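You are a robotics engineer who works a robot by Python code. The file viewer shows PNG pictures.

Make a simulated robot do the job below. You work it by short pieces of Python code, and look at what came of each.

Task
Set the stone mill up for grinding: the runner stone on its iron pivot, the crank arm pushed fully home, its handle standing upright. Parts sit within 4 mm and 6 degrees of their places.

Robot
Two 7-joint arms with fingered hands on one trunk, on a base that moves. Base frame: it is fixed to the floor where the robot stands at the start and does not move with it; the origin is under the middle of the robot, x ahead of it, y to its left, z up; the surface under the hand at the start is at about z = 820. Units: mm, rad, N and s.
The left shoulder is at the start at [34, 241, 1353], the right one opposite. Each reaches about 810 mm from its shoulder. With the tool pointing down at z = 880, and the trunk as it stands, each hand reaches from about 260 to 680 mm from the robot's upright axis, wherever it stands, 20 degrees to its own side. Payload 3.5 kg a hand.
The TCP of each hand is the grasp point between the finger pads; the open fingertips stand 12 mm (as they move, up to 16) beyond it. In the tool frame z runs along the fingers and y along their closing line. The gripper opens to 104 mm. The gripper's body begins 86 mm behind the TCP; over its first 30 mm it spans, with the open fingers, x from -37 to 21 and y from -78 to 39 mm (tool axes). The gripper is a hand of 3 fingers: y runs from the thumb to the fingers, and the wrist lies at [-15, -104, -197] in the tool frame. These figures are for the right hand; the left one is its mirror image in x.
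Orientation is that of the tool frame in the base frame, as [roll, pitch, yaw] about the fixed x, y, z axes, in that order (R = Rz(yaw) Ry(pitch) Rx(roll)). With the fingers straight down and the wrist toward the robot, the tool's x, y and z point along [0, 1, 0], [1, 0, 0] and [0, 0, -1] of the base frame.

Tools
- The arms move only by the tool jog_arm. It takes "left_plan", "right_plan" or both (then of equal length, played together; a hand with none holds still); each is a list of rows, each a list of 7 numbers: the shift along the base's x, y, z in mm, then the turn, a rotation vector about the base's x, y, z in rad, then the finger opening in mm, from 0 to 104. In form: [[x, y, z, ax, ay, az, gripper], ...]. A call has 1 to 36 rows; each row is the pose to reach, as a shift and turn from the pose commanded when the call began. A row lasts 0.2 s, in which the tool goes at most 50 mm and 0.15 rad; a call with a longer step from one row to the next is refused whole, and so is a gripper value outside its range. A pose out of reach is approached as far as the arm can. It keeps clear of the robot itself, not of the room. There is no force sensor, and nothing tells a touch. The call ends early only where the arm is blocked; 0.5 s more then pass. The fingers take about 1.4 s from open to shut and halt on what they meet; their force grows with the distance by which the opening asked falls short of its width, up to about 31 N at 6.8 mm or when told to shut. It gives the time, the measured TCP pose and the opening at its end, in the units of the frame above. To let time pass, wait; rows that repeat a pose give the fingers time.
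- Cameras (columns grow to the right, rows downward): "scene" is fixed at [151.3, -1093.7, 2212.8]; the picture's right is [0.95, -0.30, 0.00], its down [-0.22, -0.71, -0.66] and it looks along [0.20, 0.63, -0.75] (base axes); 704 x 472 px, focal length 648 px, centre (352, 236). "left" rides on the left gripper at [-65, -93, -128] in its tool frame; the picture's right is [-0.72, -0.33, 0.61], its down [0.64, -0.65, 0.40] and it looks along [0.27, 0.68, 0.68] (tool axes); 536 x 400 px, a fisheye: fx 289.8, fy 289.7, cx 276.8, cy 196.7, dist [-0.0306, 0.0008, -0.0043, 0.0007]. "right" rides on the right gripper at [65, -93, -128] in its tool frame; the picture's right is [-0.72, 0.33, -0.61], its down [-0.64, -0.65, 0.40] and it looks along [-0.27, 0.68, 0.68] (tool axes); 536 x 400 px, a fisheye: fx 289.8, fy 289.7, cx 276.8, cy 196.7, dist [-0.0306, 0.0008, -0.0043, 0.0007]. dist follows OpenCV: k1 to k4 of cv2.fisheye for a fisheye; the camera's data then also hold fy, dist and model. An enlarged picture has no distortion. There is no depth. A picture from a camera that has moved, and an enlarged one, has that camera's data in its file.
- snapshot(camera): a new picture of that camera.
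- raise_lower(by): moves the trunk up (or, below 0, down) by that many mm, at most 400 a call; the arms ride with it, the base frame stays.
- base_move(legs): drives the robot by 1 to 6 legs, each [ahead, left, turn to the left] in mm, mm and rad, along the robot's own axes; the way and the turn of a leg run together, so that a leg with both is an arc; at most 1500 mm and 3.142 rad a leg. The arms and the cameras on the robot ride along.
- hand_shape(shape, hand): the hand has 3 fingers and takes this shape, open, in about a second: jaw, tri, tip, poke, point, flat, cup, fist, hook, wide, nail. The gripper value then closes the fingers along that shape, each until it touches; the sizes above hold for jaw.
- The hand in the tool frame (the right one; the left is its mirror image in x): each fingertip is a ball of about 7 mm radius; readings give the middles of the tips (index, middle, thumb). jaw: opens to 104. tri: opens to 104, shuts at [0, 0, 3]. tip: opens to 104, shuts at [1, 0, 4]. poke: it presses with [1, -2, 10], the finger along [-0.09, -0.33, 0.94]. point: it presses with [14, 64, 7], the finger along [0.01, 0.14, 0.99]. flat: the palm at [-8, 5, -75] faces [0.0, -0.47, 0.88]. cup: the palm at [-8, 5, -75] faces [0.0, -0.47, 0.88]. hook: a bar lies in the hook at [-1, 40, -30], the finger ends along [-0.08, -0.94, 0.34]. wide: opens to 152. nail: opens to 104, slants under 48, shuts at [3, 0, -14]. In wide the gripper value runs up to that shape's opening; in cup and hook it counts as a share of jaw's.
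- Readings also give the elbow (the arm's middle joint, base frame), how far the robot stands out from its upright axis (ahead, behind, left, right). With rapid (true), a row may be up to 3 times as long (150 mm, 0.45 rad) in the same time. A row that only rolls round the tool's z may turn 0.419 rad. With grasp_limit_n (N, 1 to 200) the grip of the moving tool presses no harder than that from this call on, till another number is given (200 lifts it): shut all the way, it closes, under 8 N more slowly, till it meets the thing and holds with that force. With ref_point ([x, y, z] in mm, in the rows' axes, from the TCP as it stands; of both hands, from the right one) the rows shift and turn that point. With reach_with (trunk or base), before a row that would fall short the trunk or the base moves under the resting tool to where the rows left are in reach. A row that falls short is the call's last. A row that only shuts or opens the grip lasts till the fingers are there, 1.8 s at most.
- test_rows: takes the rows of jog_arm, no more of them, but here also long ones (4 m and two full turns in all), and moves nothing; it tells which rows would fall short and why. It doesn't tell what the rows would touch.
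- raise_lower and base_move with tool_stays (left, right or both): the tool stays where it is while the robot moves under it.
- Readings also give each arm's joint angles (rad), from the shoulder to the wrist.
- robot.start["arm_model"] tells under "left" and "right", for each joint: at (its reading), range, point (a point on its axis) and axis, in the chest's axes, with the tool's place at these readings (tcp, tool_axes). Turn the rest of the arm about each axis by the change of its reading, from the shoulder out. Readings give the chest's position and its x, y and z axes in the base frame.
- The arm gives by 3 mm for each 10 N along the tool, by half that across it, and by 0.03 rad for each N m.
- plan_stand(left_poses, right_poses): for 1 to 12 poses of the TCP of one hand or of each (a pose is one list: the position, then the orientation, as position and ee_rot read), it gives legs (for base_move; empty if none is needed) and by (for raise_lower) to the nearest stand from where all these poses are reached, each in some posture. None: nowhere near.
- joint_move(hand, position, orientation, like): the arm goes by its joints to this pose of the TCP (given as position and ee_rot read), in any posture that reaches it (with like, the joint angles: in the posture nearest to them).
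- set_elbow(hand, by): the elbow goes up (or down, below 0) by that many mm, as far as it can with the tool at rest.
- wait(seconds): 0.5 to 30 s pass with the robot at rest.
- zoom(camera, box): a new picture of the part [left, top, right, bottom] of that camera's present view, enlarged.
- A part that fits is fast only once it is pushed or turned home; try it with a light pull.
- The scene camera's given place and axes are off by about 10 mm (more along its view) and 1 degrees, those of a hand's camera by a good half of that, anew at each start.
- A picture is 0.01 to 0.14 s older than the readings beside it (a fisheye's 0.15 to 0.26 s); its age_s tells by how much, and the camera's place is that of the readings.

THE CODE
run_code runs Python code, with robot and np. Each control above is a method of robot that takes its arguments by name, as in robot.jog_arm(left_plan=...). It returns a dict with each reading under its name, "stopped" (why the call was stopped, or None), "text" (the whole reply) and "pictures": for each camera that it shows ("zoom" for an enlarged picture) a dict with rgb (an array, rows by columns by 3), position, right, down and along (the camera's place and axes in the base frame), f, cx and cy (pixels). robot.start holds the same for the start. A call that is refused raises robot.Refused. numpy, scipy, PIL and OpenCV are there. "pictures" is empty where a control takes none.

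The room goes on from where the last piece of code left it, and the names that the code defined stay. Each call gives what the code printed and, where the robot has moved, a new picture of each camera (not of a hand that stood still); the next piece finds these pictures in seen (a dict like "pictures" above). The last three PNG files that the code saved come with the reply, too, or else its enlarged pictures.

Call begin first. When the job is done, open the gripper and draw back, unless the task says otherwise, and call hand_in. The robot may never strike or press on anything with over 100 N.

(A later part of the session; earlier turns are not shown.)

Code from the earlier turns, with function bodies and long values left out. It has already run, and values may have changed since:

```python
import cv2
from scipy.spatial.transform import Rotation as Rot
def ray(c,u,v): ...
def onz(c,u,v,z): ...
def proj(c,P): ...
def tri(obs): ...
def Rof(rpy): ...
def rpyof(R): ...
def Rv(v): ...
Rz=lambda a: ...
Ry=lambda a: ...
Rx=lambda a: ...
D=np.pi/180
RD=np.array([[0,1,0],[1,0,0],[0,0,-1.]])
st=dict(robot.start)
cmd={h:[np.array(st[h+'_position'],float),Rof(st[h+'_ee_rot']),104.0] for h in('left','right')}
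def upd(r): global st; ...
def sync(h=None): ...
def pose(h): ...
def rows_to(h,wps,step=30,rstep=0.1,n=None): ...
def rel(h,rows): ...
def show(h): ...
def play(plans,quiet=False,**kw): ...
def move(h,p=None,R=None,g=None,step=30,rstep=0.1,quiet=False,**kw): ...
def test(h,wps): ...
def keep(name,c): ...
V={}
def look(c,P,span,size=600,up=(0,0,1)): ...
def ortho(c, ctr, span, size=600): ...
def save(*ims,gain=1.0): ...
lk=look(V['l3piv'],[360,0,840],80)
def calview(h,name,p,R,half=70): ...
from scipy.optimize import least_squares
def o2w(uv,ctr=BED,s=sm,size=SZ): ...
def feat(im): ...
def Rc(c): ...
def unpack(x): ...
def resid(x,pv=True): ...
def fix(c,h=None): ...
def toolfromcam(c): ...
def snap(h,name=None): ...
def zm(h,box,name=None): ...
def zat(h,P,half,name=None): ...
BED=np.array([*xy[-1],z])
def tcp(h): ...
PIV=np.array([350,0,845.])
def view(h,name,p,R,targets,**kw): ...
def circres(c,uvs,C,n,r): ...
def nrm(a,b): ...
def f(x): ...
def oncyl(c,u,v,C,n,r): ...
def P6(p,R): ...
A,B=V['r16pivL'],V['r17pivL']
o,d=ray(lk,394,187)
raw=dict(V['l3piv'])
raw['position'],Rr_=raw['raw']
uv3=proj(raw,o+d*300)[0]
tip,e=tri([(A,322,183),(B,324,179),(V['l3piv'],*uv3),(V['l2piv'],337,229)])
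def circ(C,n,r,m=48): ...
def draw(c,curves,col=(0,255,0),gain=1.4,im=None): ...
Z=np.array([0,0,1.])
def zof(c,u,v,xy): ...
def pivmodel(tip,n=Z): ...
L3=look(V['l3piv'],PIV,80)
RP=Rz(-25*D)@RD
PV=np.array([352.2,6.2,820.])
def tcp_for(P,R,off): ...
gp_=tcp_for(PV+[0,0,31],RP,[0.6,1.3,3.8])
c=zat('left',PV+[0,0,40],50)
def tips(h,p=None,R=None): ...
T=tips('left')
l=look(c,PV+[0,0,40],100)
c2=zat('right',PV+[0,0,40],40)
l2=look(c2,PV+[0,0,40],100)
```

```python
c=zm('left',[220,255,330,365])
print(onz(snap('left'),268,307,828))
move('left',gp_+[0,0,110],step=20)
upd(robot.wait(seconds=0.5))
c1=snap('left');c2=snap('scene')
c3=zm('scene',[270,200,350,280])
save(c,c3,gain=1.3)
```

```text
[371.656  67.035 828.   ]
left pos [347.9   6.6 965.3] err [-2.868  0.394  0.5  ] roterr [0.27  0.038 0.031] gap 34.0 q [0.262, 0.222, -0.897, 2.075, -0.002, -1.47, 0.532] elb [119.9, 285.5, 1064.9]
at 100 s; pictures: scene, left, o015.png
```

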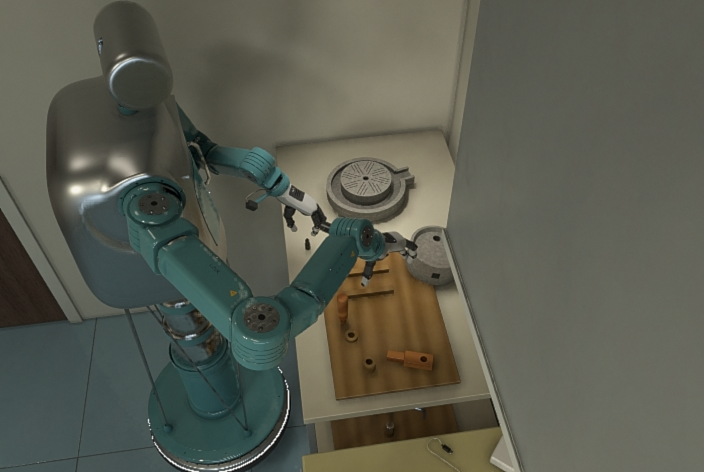

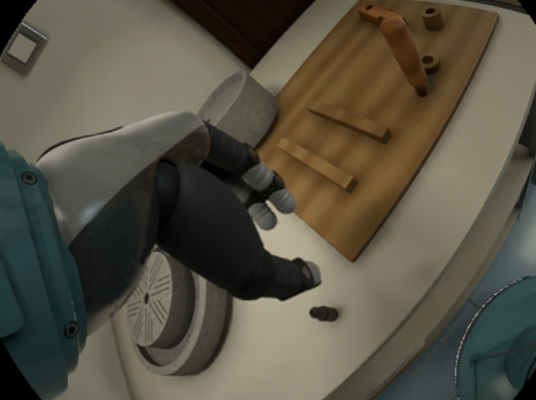

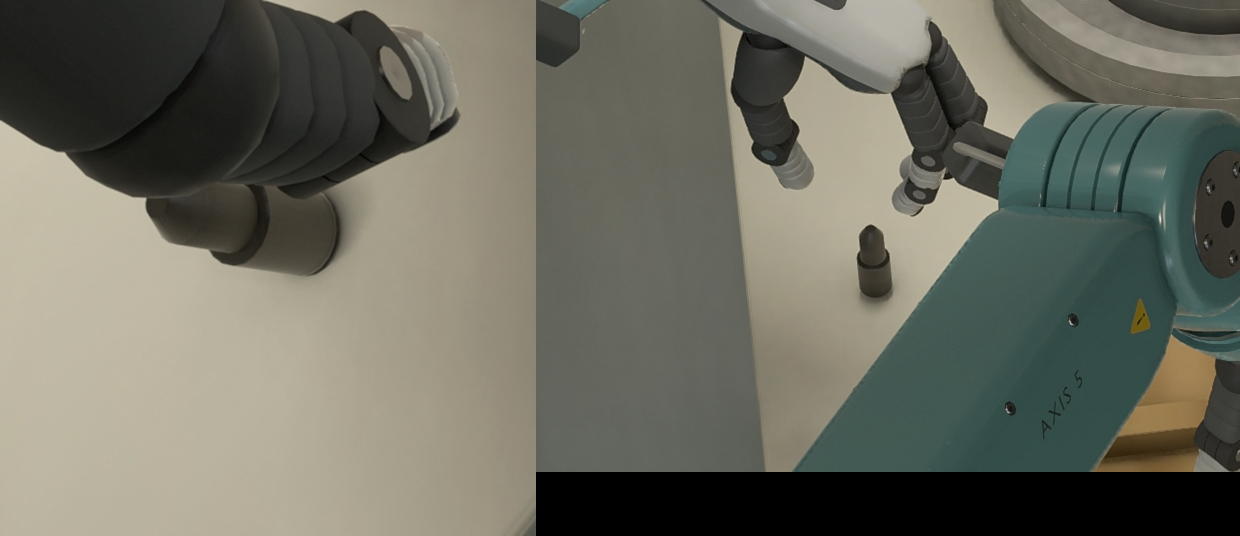

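```python
V['l20piv']=c
g0=onz(c1,324,314,838);print(g0)
a=view('left','l21',None,None,{'piv':(g0,80)})
b=view('left','l22',[385,120,960],Rz(-25*D)@RD,{'piv':(g0,80)})
save(*a,*b,gain=1.4)
```

```text
[361.878  61.254 838.   ]
left pos [384.9 118.8 960.7] err [-0.1 -1.2  0.7] roterr [0.167 0.086 0.031] gap 34.0 q [0.23, 0.513, -0.674, 2.128, 0.288, -1.309, 0.419] elb [108.7, 374.5, 1089.3]
at 102 s; pictures: scene, left, o016.png
```

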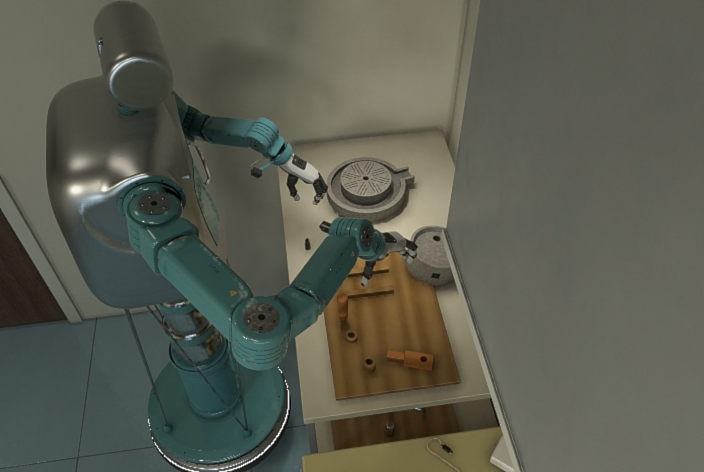

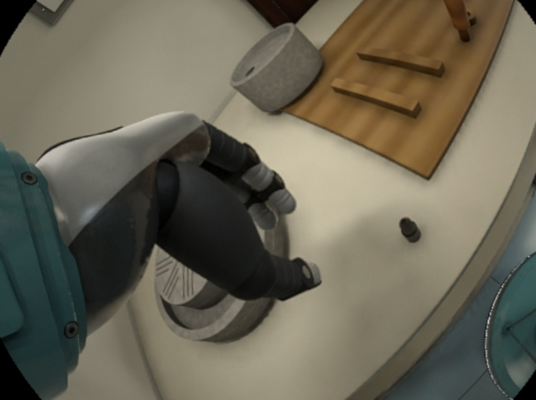

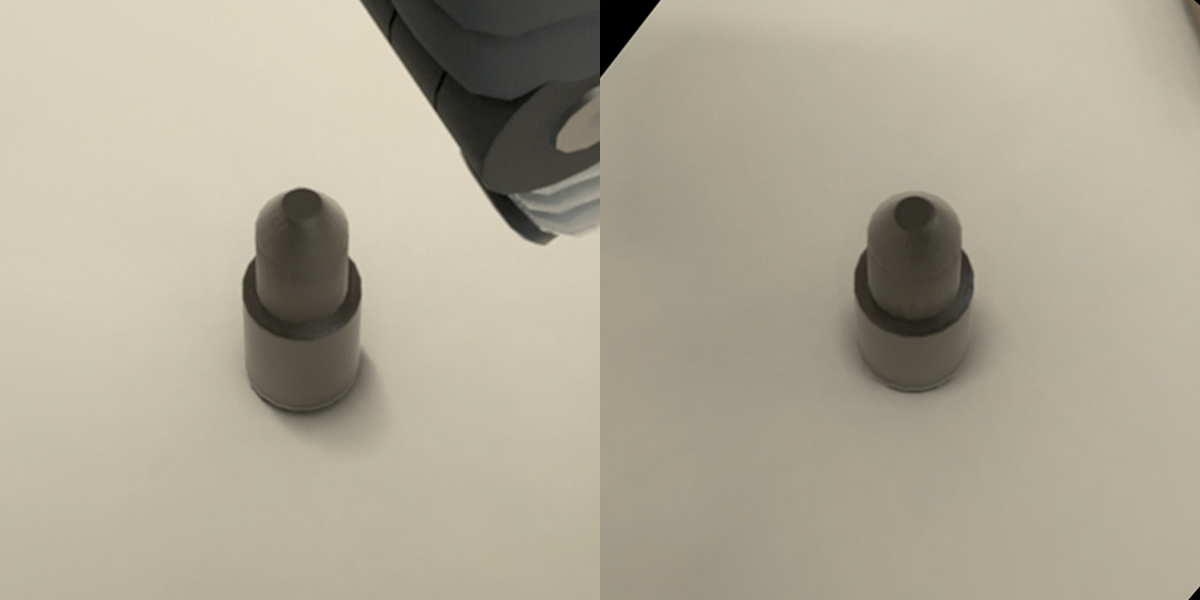

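```python
tip,e=tri([(a[0],302,204),(b[0],314,213)]);print(tip,e)
print(onz(a[0],302,204,863.5),onz(b[0],314,213,863.5))
PV=np.r_[tip[:2],820]
gp_=tcp_for(PV+[0,0,31],RP,[0.6,1.3,3.8])
move('left',gp_+[0,0,60],RP,36,step=30)
move('left',gp_+[0,0,25],step=15)
upd(robot.wait(seconds=0.5))
print(tcp('left')[0],cmd['left'][0])
c=zat('left',PV+[0,0,40],60)
T=tips('left');print(T)
l=look(c,PV+[0,0,40],100)
save(draw(l,pivmodel(PV+[0,0,43.5])+[t[None] for t in T]))
```

```text
[360.508  59.963 866.253] [0.5, 0.5]
[361.495  60.783 863.5  ] [362.108  59.234 863.5  ]
left pos [356.7  59.7 915. ] err [-2.376 -0.269  0.2  ] roterr [0.167 0.086 0.031] gap 34.0 q [0.176, 0.372, -0.82, 2.019, 0.063, -1.248, 0.496] elb [93.2, 330.4, 1071.9]
left pos [357.5  59.4 879.2] err [-1.576 -0.569 -0.6  ] roterr [0.115 0.11  0.031] gap 34.0 q [0.15, 0.363, -0.831, 1.906, 0.033, -1.124, 0.499] elb [87.7, 329.4, 1066.7]
[358.087  58.119 881.021] [359.076  59.969 879.8  ]
[[376.593  39.12  877.425]
 [384.589  55.804 877.207]
 [334.658  68.925 877.826]]
at 104 s; pictures: scene, left, o017.png
```

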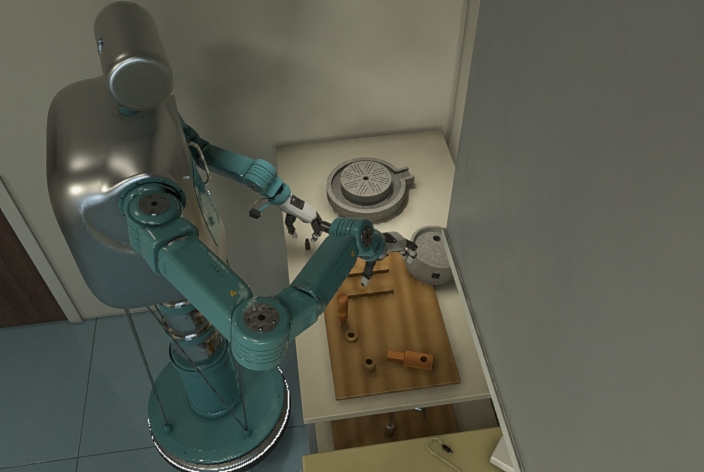

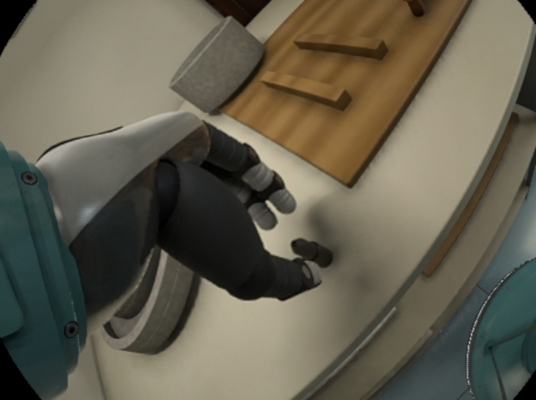

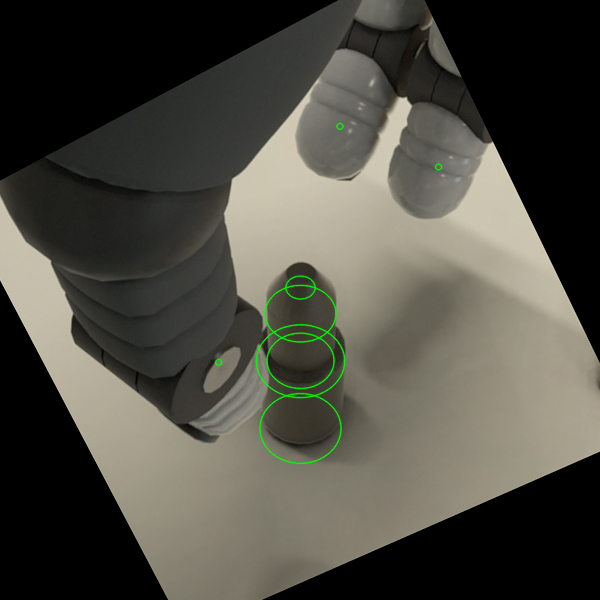

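```python
print(tri([(a[0],302,204),(b[0],314,213),(l,302,274)]))
print(tri([(a[0],302,204),(l,302,274)]),tri([(b[0],314,213),(l,302,274)]))
for z_ in(863.5,866,868): print(onz(l,302,274,z_),onz(a[0],302,204,z_),onz(b[0],314,213,z_))
print(tri([(a[0],303,369),(b[0],315,343),(l,302,411)]))
for k in ('l21','l22'): print(toolfromcam(V[k])[0],V[k]['tp'])
print(st['chest position'],st['robot x, y, heading'])
for i in range(3):
    r=robot.snapshot(camera='left');print(r['pictures']['left']['position'],r['pictures']['left']['along'],r.get('left_position'))
```

```text
(array([360.413,  59.849, 866.701]), [0.6, 0.4, 0.3])
(array([358.492,  59.334, 869.256]), [0.2, 0.2]) (array([361.065,  59.742, 866.174]), [0.1, 0.1])
[363.268  59.914 863.5  ] [361.495  60.783 863.5  ] [362.108  59.234 863.5  ]
[361.256  59.713 866.   ] [360.137  60.096 866.   ] [361.093  59.756 866.   ]
[359.646  59.552 868.   ] [359.05   59.547 868.   ] [360.281  60.173 868.   ]
(array([359.844,  59.602, 824.912]), [1.0, 0.3, 0.9])
[349.177   7.612 964.914] [347.9   6.5 965. ]
[383.206 116.94  962.097] [382.8 117.6 960.5]
[15.5, 0.4, 1353.3] [-0.8, -1.2, 0.0]
[ 246.1   38.4 1009.3] [ 0.733 -0.045 -0.679] None
[ 246.1   38.4 1009.3] [ 0.733 -0.045 -0.679] None
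[ 246.1   38.4 1009.3] [ 0.733 -0.045 -0.679] None
at 104 s; pictures: none, as the robot has not moved
```

```python
PV=np.array([360.7,59.8,822.7])
def goto(h,p,R=None,g=None,step=15,it=1,tol=0.5,**kw):
    # move so that the camera-derived TCP is at p
    p=np.array(p,float)
    cur,Rcur=tcp(h); off=cmd[h][0]-cur
    if np.linalg.norm(off)>6: off=np.zeros(3)
    r=move(h,p+off,R,g,step=step,quiet=True,**kw)
    for i in range(it):
        if r['stopped']: break
        upd(robot.wait(seconds=0.5));cur,Rcur=tcp(h)
        if np.linalg.norm(cur-p)<tol or np.linalg.norm(cur-p)>8: break
        r=move(h,cmd[h][0]+p-cur,quiet=True,**kw)
    upd(robot.wait(seconds=0.5));cur,Rcur=tcp(h)
    print(h,'at',cur,'err',cur-p,'rot',Rot.from_matrix(Rcur@cmd[h][1].T).as_rotvec()/D,'read',st[h+'_position'],'gap',st[h+'_finger_gap'])
    return r
gp_=tcp_for(PV+[0,0,30.5],RP,[0.6,1.3,3.8])
goto('left',gp_,step=8)
c=zat('left',PV+[0,0,30],60);l=look(c,PV+[0,0,30],80);T=tips('left')
im1=draw(l,pivmodel(PV+[0,0,43.5])+[t[None] for t in T])
move('left',g=20,grasp_limit_n=15);move('left',g=0,grasp_limit_n=15);upd(robot.wait(seconds=0.5))
print(st['left_finger_gap'],st['left_fingertips'])
c=zat('left',PV+[0,0,30],60);l=look(c,PV+[0,0,30],80);T=tips('left')
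save(im1,draw(l,pivmodel(PV+[0,0,43.5])+[t[None] for t in T]))
```

```text
left at [360.284  59.193 857.84 ] err [ 1.016 -0.613  0.84 ] rot [ 0.027  0.138 -0.082] read [359.1, 60.7, 856.6] gap 34.0
left pos [359.1  60.8 856.6] err [-1.283  0.594 -0.118] roterr [0.115 0.11  0.031] gap 18.2 q [0.143, 0.351, -0.834, 1.824, 0.017, -1.045, 0.499] elb [84.7, 326.1, 1067.2]
left pos [359.   60.8 856.3] err [-1.383  0.594 -0.418] roterr [0.115 0.11  0.031] gap 4.5 q [0.143, 0.351, -0.834, 1.822, 0.017, -1.045, 0.499] elb [84.7, 326.1, 1067.2]
4.5 [[-7.8, 5.8, 3.2], [9.7, 9.7, 3.3], [-1.1, -8.2, 1.9]]
at 110 s; pictures: scene, left, o018.png
```

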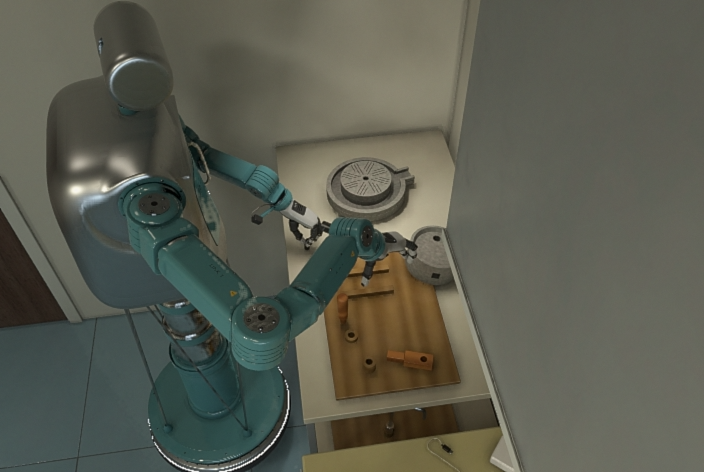

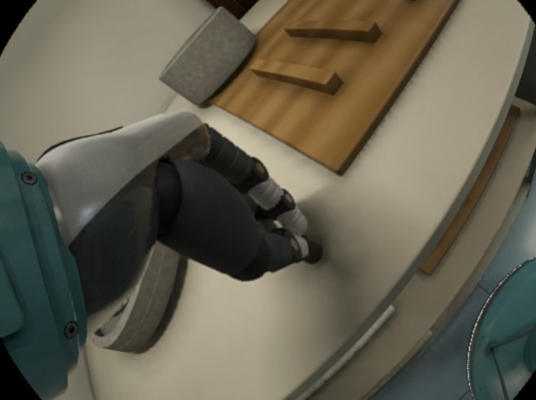

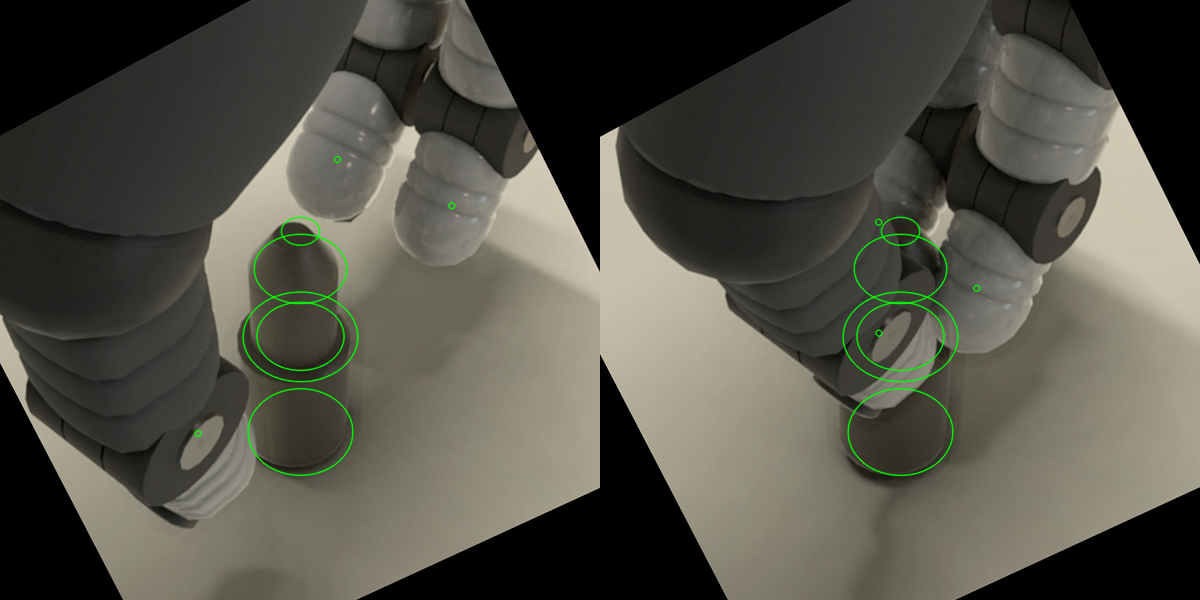

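```python
move('left',cmd['left'][0]+[0,0,15],step=5)
move('left',cmd['left'][0]+[0,0,75],step=15)
move('left',[440,110,960],step=20)
upd(robot.wait(seconds=0.5))
print(st['left_finger_gap'],st['left_fingertips'])
move('right',[480,-130,1000],Rz(55*D)@RD,step=30)
upd(robot.wait(seconds=0.6))
p,R=tcp('left')
P=p+R@[0.6,1.3,15]
c=zat('left',P,50);l=look(c,P,80)
c2=zat('right',P,35);l2=look(c2,P,80)
m=pivmodel(p+R@[0.6,1.3,3.8-13],-R[:,2])
save(draw(l,m),draw(l2,m))
```

```text
left pos [359.7  59.3 871.3] err [-0.683 -0.906 -0.418] roterr [0.09  0.059 0.031] gap 4.5 q [0.148, 0.358, -0.827, 1.874, 0.03, -1.093, 0.494] elb [85.1, 325.0, 1068.3]
left pos [358.8  62.2 946.6] err [-1.583  1.994 -0.118] roterr [0.09  0.059 0.031] gap 3.6 q [0.201, 0.367, -0.787, 2.105, 0.101, -1.354, 0.473] elb [102.7, 329.5, 1068.0]
left pos [440.  109.8 962.1] err [ 0.  -0.2  2.1] roterr [0.115 0.11  0.031] gap 3.2 q [0.377, 0.431, -0.672, 1.925, 0.354, -1.279, 0.351] elb [149.1, 351.5, 1095.3]
3.2 [[-8.7, 5.4, 2.7], [7.7, 9.6, 3.6], [0.6, -7.3, 1.4]]
right pos [ 478.9 -130.6  999.7] err [-1.1 -0.6 -0.3] roterr [-0.216  0.151  0.016] gap 104.0 q [1.29, 0.761, -1.649, 1.686, 1.288, -0.665, 0.017] elb [256.9, -428.7, 1280.6]
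at 117 s; pictures: scene, right, left, o019.png
```

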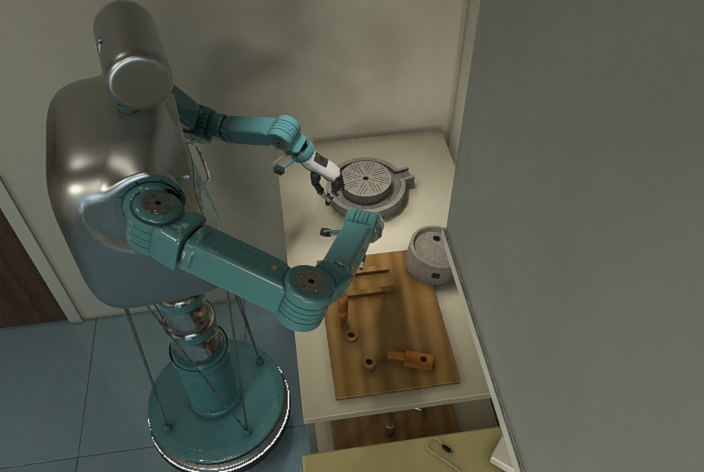

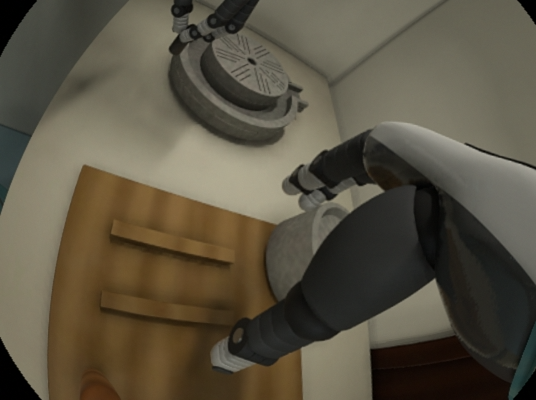

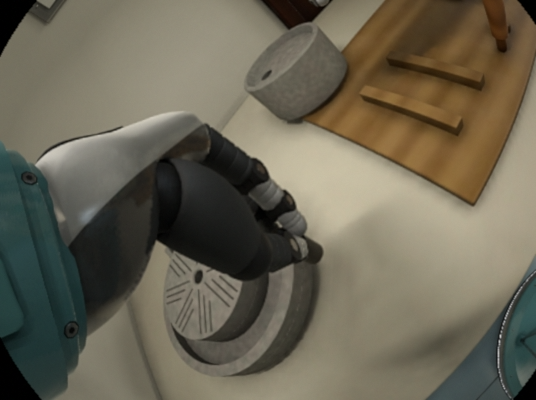

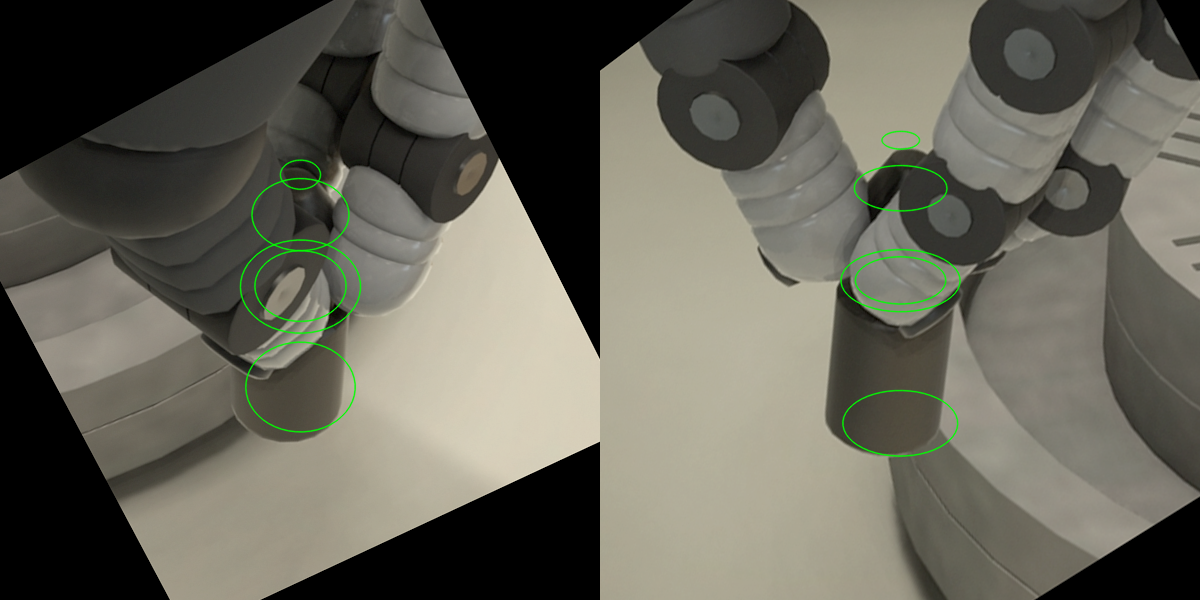

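```python
move('left',[580,212,955],step=20)
upd(robot.wait(seconds=0.5))
print(st['left_finger_gap'],st['left_fingertips'])
move('right',[570,30,990],Rz(70*D)@RD,step=30)
upd(robot.wait(seconds=0.6))
p,R=tcp('left');print(p)
P=p+R@[0.6,1.3,25]
c=zat('left',P,50);l=look(c,P,70)
c2=zat('right',P,35);l2=look(c2,P,70)
save(l,l2,gain=1.5)
```

```text
left pos [578.7 212.9 954.8] err [-1.3  0.9 -0.2] roterr [-0.013  0.107 -0.141] gap 4.1 q [0.693, 0.435, -0.585, 1.276, 0.717, -1.028, -0.082] elb [225.5, 352.6, 1145.0]
4.1 [[-7.2, 5.1, 3.7], [9.9, 9.4, 3.5], [-1.0, -7.9, 1.8]]
right pos [569.8  28.8 988.8] err [-0.2 -1.2 -1.2] roterr [-0.36  -0.052  0.084] gap 104.0 q [1.255, 0.03, -1.456, 0.693, 1.689, -0.845, -0.749] elb [318.4, -221.8, 1252.6]
[577.223 210.957 955.202]
at 122 s; pictures: scene, right, left, o020.png
```

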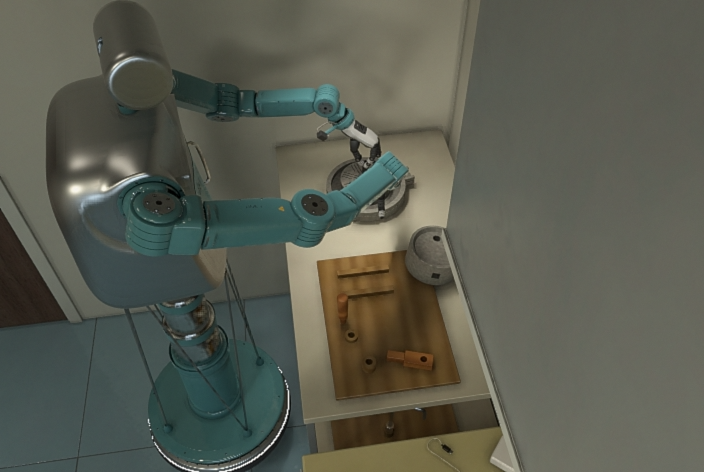

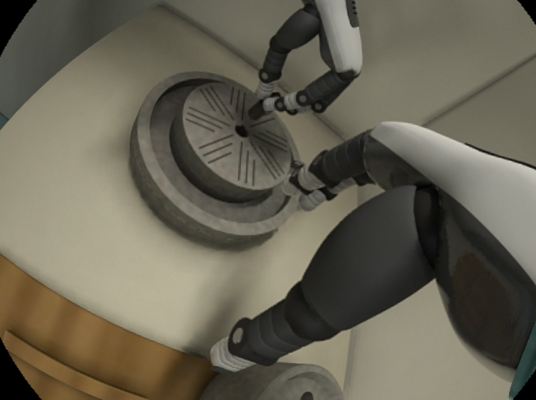

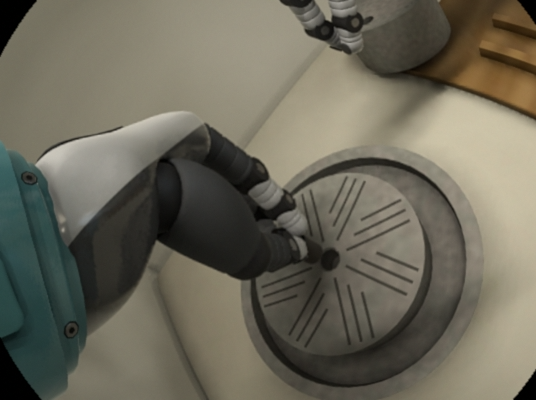

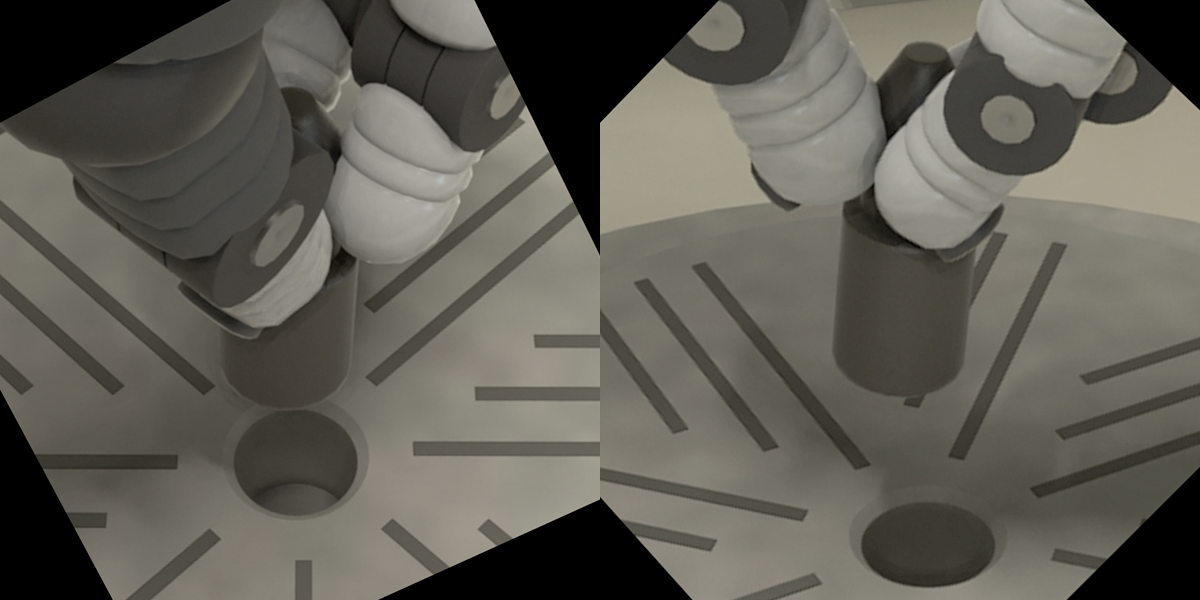

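```python
def linedist(c,u,v,P,n):
    o,d=ray(c,u,v);w=np.cross(d,n);return abs((P-o)@w)/np.linalg.norm(w)
def ptres(c,u,v,P):
    o,d=ray(c,u,v);w=P-o;return list(w-d*(w@d))
def shiftcam(c,u,v,P):
    o,d=ray(c,u,v);w=P-o;e=w-d*(w@d);c=dict(c);c['position']=o+e;print('cam shift',e);return c
print('hole',tri([(l,295.5,458),(l2,328,538)]),BED)
la=shiftcam(l,295.5,458,BED);lb=shiftcam(l2,328,538,BED)
print('hole r', circres(la,[(234,463),(357,463),(295,516),(296,410)],BED-[0,0,1.5],Z,0),circres(la,[(222,458),(369,458),(295,520)],BED,Z,0))
for dz in(18,20,22,24): print(dz,circres(la,[(295,483),(260,497),(333,497)],BED-[0,0,dz],Z,0))
def f(x):
    Bc=x[:3];n=nrm(x[3],x[4]);r=x[5];L=x[6]
    o=[linedist(la,u,v,Bc,n)-r for u,v in[(358,270),(355,320),(351,360),(221,335),(220,350)]]
    o+=[linedist(lb,u,v,Bc,n)-r for u,v in[(243,215),(238,280),(234,340),(374,260),(369,310),(365,350)]]
    o+=circres(la,[(285,408),(245,396),(325,396)],Bc,n,r-0.6)+circres(lb,[(298,396),(260,387),(340,388)],Bc,n,r-0.6)
    o+=ptres(lb,326,52,Bc+n*L)+ptres(la,297,103,Bc+n*L)+[(L-43.3)*0.5]
    return o
s=least_squares(f,[578,212,920,0,0,7.9,43]);print(s.x,np.round(s.fun,2))
PB=s.x[:3];Pn=nrm(*s.x[3:5]);print('tilt',np.arccos(Pn[2])/D)
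save(draw(la,pivmodel(PB+Pn*43.5,Pn)),draw(lb,pivmodel(PB+Pn*43.5,Pn)))
```

```text
hole (array([581.932, 211.949, 891.365]), [1.1, 1.1]) [582.229 212.095 891.554]
cam shift [1.237 0.267 0.762]
cam shift [-0.663 -0.025 -0.339]
hole r [np.float64(8.449476059158176), np.float64(8.442605592145439), np.float64(8.162546712823142), np.float64(8.756819244888604)] [np.float64(10.03707793108612), np.float64(10.03707793108611), np.float64(9.607817441850703)]
18 [np.float64(6.6176805372868515), np.float64(6.759007552428904), np.float64(6.916970111356002)]
20 [np.float64(7.789831837612161), np.float64(7.5737706743443525), np.float64(7.709619983145523)]
22 [np.float64(8.962004361354204), np.float64(8.467042651653024), np.float64(8.583766863887503)]
24 [np.float64(10.134190744087679), np.float64(9.416507325216287), np.float64(9.516980371344745)]
[578.621 212.998 919.73    0.063  -0.033   7.793  42.707] [-0.06  0.17  0.18 -0.01  0.1   0.05  0.1   0.07 -0.09 -0.06 -0.03 -0.29 -0.11 -0.25  0.02  0.25 -0.06  0.06  0.15  0.29 -0.13 -0.14 -0.14 -0.3 ]
tilt 4.086663174879488
at 122 s; pictures: o021.png
```

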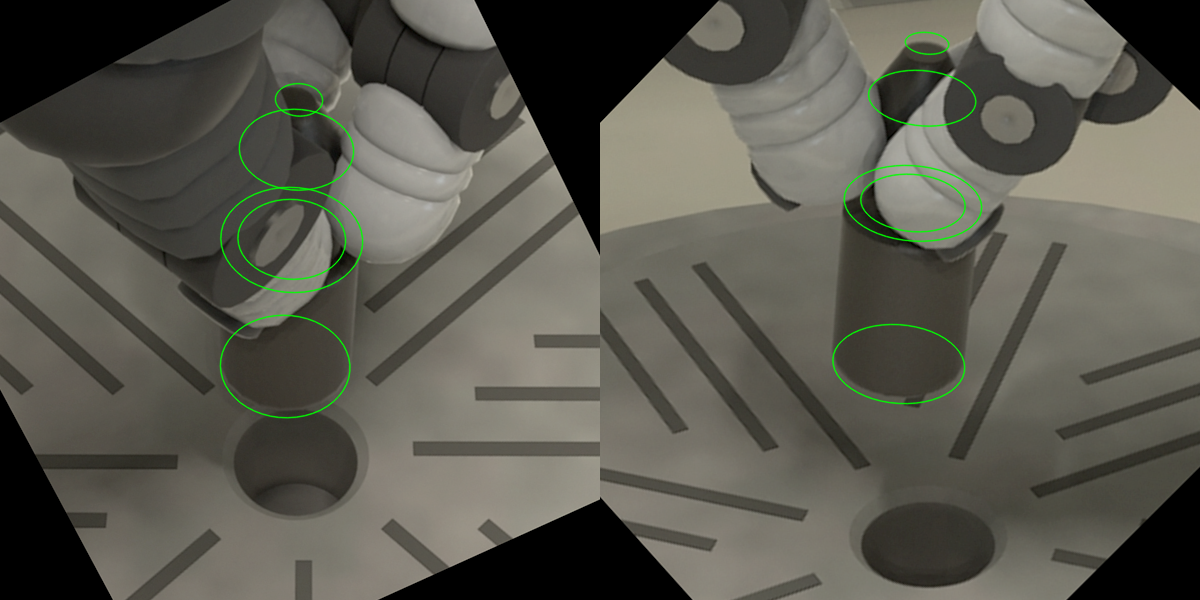

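```python
def align(a,b):
    a=a/np.linalg.norm(a);b=b/np.linalg.norm(b);w=np.cross(a,b);s=np.linalg.norm(w)
    return np.eye(3) if s<1e-9 else Rv(w/s*np.arctan2(s,a@b))
dR=align(Pn,Z)
ptrue=p+(la['position']-l['position'])
newp=cmd['left'][0]+(BED+[0,0,4]+dR@(ptrue-PB))-ptrue
move('left',newp,dR@cmd['left'][1],step=6)
upd(robot.wait(seconds=0.6))
print(st['left_finger_gap'],st['left_fingertips'])
def twoview(P,span=70,hl=50,hr=35):
    c=zat('left',P,hl);l=look(c,P,span)
    c2=zat('right',P,hr);l2=look(c2,P,span);return l,l2
l,l2=twoview(BED+[0,0,15])
m=pivmodel(BED+[0,0,4+43])+[circ(BED,Z,10)]
save(l,l2,gain=1.5)
save(draw(l,m),draw(l2,m))
```

```text
left pos [580.6 212.3 929.6] err [-0.725 -0.005 -1.181] roterr [ 0.074 -0.057  0.038] gap 4.0 q [0.632, 0.431, -0.571, 1.243, 0.723, -0.881, -0.131] elb [211.5, 352.1, 1136.0]
4.0 [[-8.1, 5.6, 3.3], [10.1, 9.9, 4.0], [-0.1, -7.7, 1.6]]
at 124 s; pictures: scene, left, o022.png, o023.png
```

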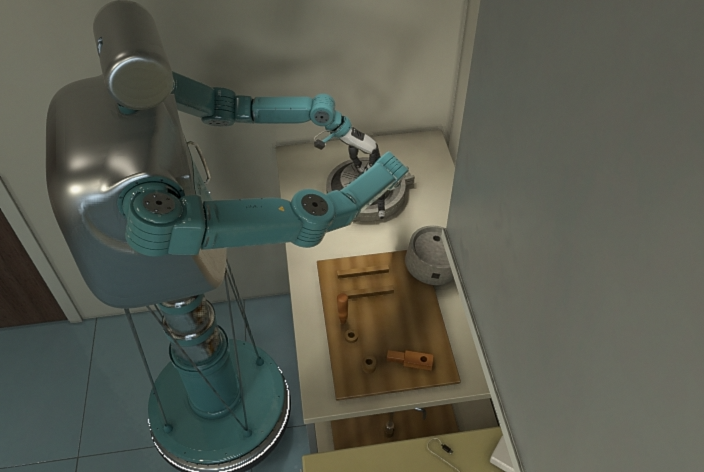

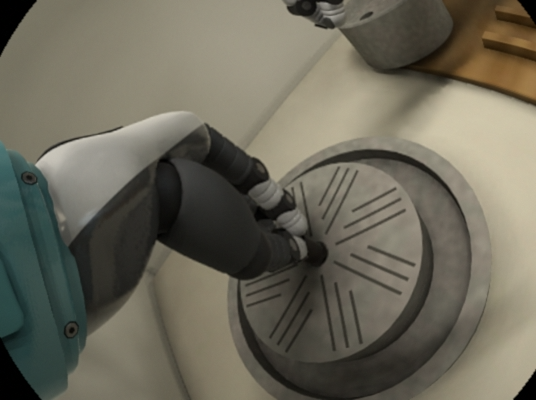

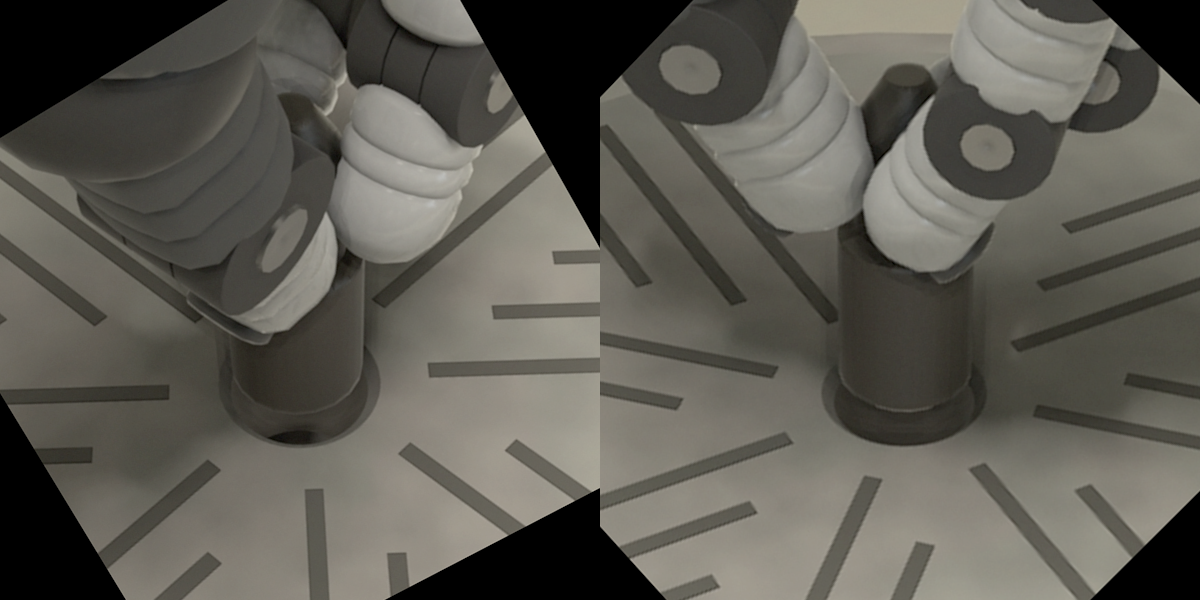

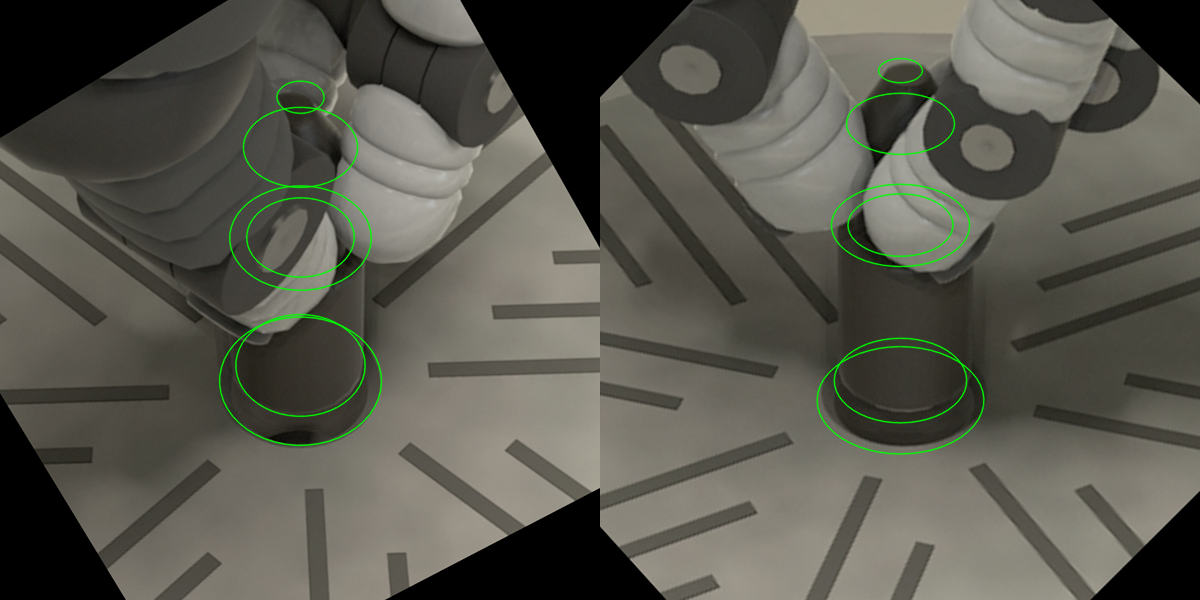

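```python
move('left',cmd['left'][0]-[0,0,12],step=2.5)
upd(robot.wait(seconds=0.5))
l,l2=twoview(BED+[0,0,15]);save(l,l2,gain=1.5)
move('left',cmd['left'][0]-[0,0,11],step=2.5)
upd(robot.wait(seconds=0.5))
l,l2=twoview(BED+[0,0,15]);save(l,l2,gain=1.5)
print(st['left_finger_gap'],st['left_fingertips'],tcp('left')[0],cmd['left'][0])
```

```text
left pos [580.4 211.9 917.7] err [-0.925 -0.405 -1.081] roterr [0.071 0.071 0.038] gap 4.0 q [0.628, 0.419, -0.576, 1.203, 0.73, -0.848, -0.152] elb [210.2, 350.0, 1134.5]
left pos [580.7 211.8 907.1] err [-0.625 -0.505 -0.681] roterr [ 0.022 -0.033  0.038] gap 4.0 q [0.627, 0.407, -0.579, 1.162, 0.737, -0.819, -0.175] elb [211.4, 345.6, 1130.9]
4.0 [[-8.1, 4.9, 2.8], [10.1, 9.7, 3.1], [-0.1, -7.7, 1.6]] [580.974 211.952 909.762] [581.325 212.305 907.781]
at 128 s; pictures: scene, left, o024.png, o025.png
```

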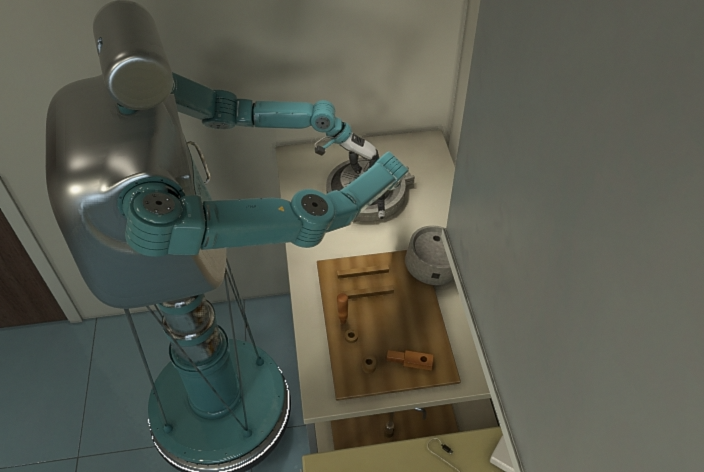

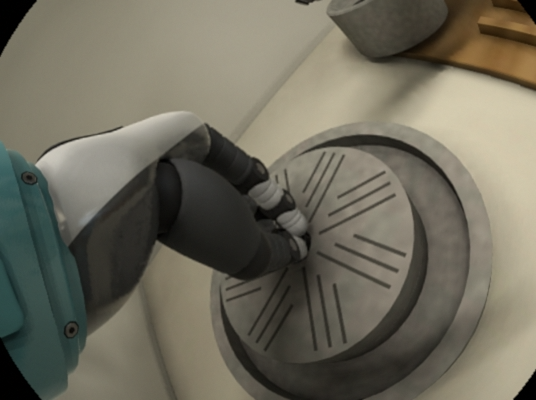

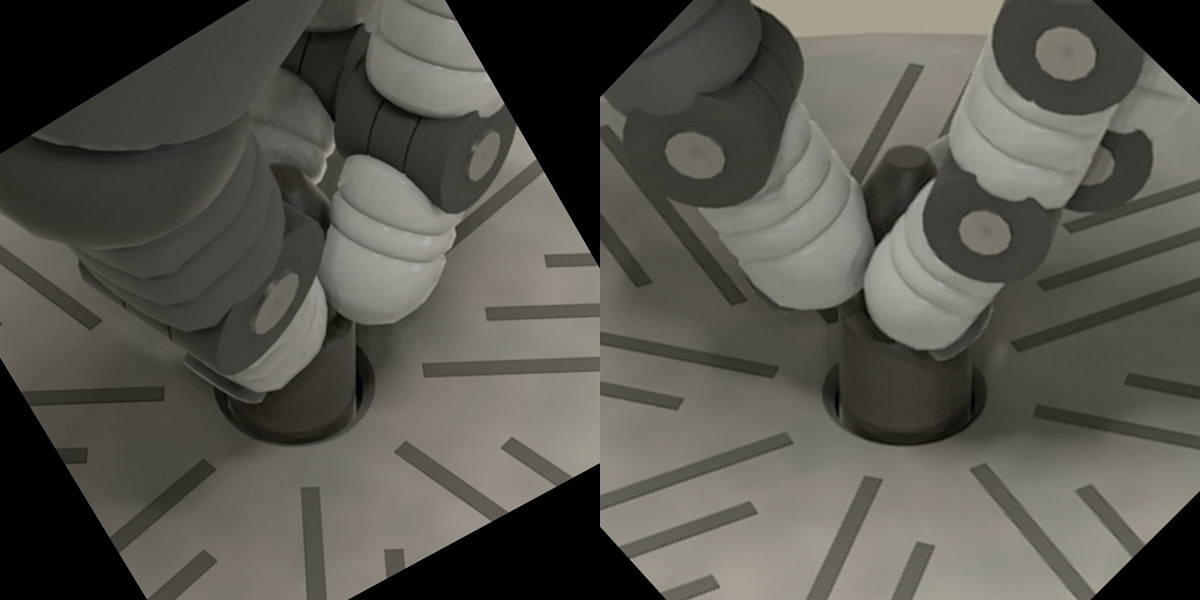

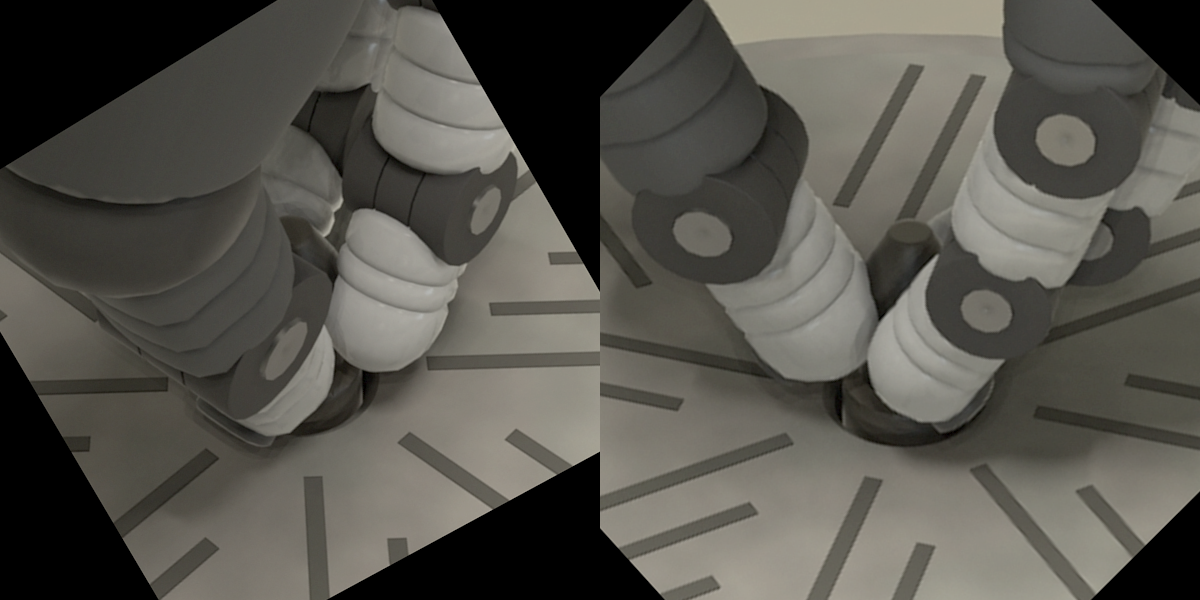

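```python
move('left',cmd['left'][0]-[0,0,3.5],step=1.5)
upd(robot.wait(seconds=0.5))
print(st['left_finger_gap'],st['left_fingertips'],tcp('left')[0],cmd['left'][0])
move('left',g=20);move('left',cmd['left'][0]+[0,0,3],g=36)
move('left',cmd['left'][0]+[0,0,45],step=10)
upd(robot.wait(seconds=0.5))
l,l2=twoview(BED+[0,0,10],span=50,hl=40,hr=28);save(l,l2,gain=1.5)
```

```text
left pos [580.1 211.  905.2] err [-1.225 -1.305  0.919] roterr [-0.078 -0.113 -0.019] gap 4.0 q [0.625, 0.403, -0.579, 1.155, 0.735, -0.81, -0.178] elb [211.4, 345.6, 1130.9]
4.0 [[-8.1, 4.9, 2.8], [10.1, 9.7, 3.1], [-0.1, -7.7, 1.6]] [579.852 212.24  906.34 ] [581.325 212.305 904.281]
left pos [580.7 211.9 905.1] err [-0.625 -0.405  0.819] roterr [ 0.074 -0.057  0.038] gap 24.8 q [0.627, 0.401, -0.581, 1.15, 0.737, -0.81, -0.18] elb [211.1, 348.0, 1132.1]
left pos [578.7 211.9 906.3] err [-2.625 -0.405 -0.981] roterr [0.123 0.047 0.038] gap 41.0 q [0.623, 0.407, -0.579, 1.164, 0.731, -0.819, -0.173] elb [211.3, 346.2, 1131.5]
left pos [580.2 212.7 951.2] err [-1.125  0.395 -1.081] roterr [ 0.074 -0.057  0.038] gap 37.7 q [0.641, 0.45, -0.56, 1.307, 0.717, -0.942, -0.096] elb [212.2, 356.5, 1138.7]
at 133 s; pictures: scene, left, o026.png
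```

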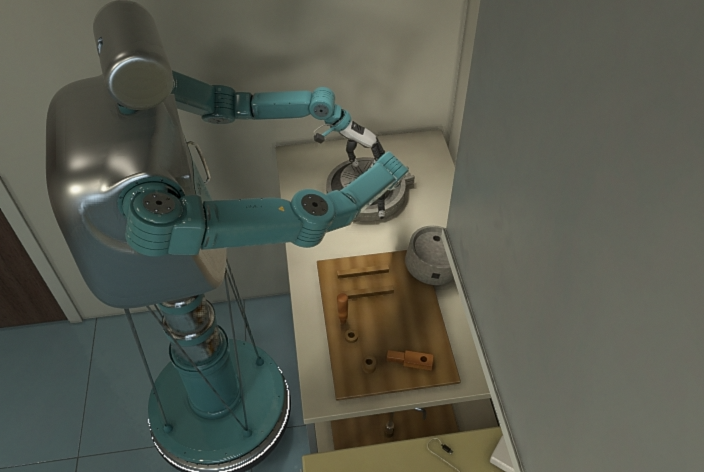

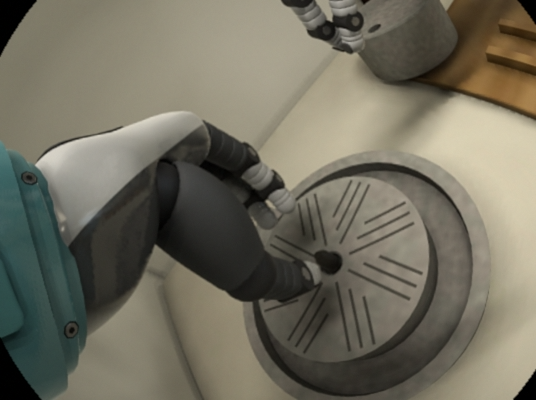

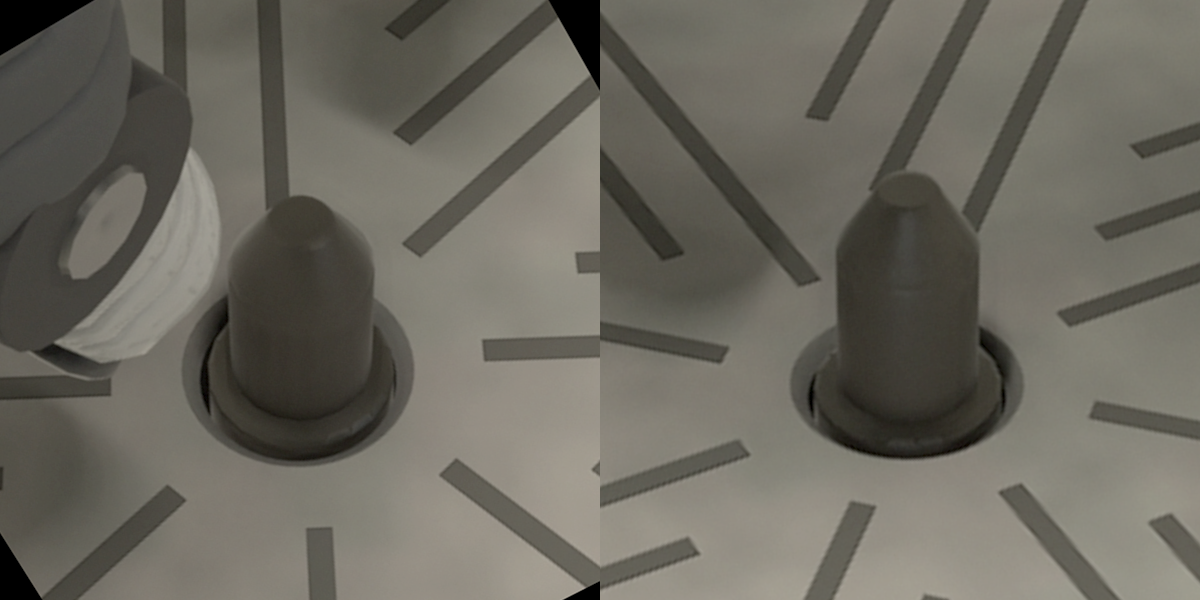

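```python
print(zof(shiftcam(l2,307,384,BED),308,191,BED[:2]))
move('left',cmd['left'][0]+[0,0,60],step=20)
play({'left':rows_to('left',[([480,190,1040],Rz(-60*D)@RD,50)]),'right':rows_to('right',[([480,-130,1040],Rz(60*D)@RD,50)])})
r=upd(robot.raise_lower(by=-100,tool_stays='both'));print(r['text'])
```

```text
cam shift [-0.716 -0.164 -0.518]
[582.283 212.071 912.097]
left pos [ 581.3  213.  1011. ] err [-0.025  0.695 -1.281] roterr [ 0.074 -0.057  0.038] gap 37.7 q [0.696, 0.492, -0.538, 1.442, 0.733, -1.096, -0.03] elb [221.4, 371.9, 1155.1]
left pos [ 478.5  189.2 1039.4] err [-1.5 -0.8 -0.6] roterr [ 0.121 -0.393 -0.035] gap 48.9 q [0.665, 0.66, -0.565, 1.714, 1.175, -1.312, -0.476] elb [200.0, 413.4, 1163.8]
right pos [ 479.  -128.8 1038.7] err [-1.   1.2 -1.3] roterr [-0.321 -0.145  0.057] gap 48.6 q [1.37, 0.787, -1.621, 1.721, 1.44, -0.74, -0.129] elb [261.4, -435.9, 1293.6]
time: 138.3
left_position: [478.6, 189.1, 1039.9]
left_ee_rot: [3.141, -0.005, 0.524]
left_finger_gap: 48.9
left_shape: tri
left_fingertips: [[-9.0, 32.7, 3.9], [8.8, 32.2, 4.5], [0.1, -33.6, 3.2]]
left_joint angles: [0.864, 0.707, -0.51, 1.876, 1.276, -1.51, -0.293]
left_elbow: [234.6, 425.8, 1099.8]
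right_position: [479.1, -128.3, 1038.8]
right_ee_rot: [-3.136, 0.003, 2.619]
right_finger_gap: 48.6
right_shape: jaw
right_fingertips: [[6.5, 31.7, 4.2], [-11.9, 32.1, 3.7], [-0.6, -33.0, 3.1]]
right_joint angles: [1.59, 0.857, -1.539, 1.881, 1.534, -0.923, -0.031]
right_elbow: [269.5, -450.4, 1237.6]
trunk travel left (down, up): [-348.0, 406.0]
robot x, y, heading: [-0.8, -1.2, 0.0]
stands out: [530.0, 240.0, 503.0, 514.0]
chest position: [32.3, -0.4, 1256.3]
chest axes: [[0.9959, 0.0, -0.0906], [0.0, 1.0, 0.0], [0.0906, 0.0, 0.9959]]
at 138 s; pictures: scene, right, left
```

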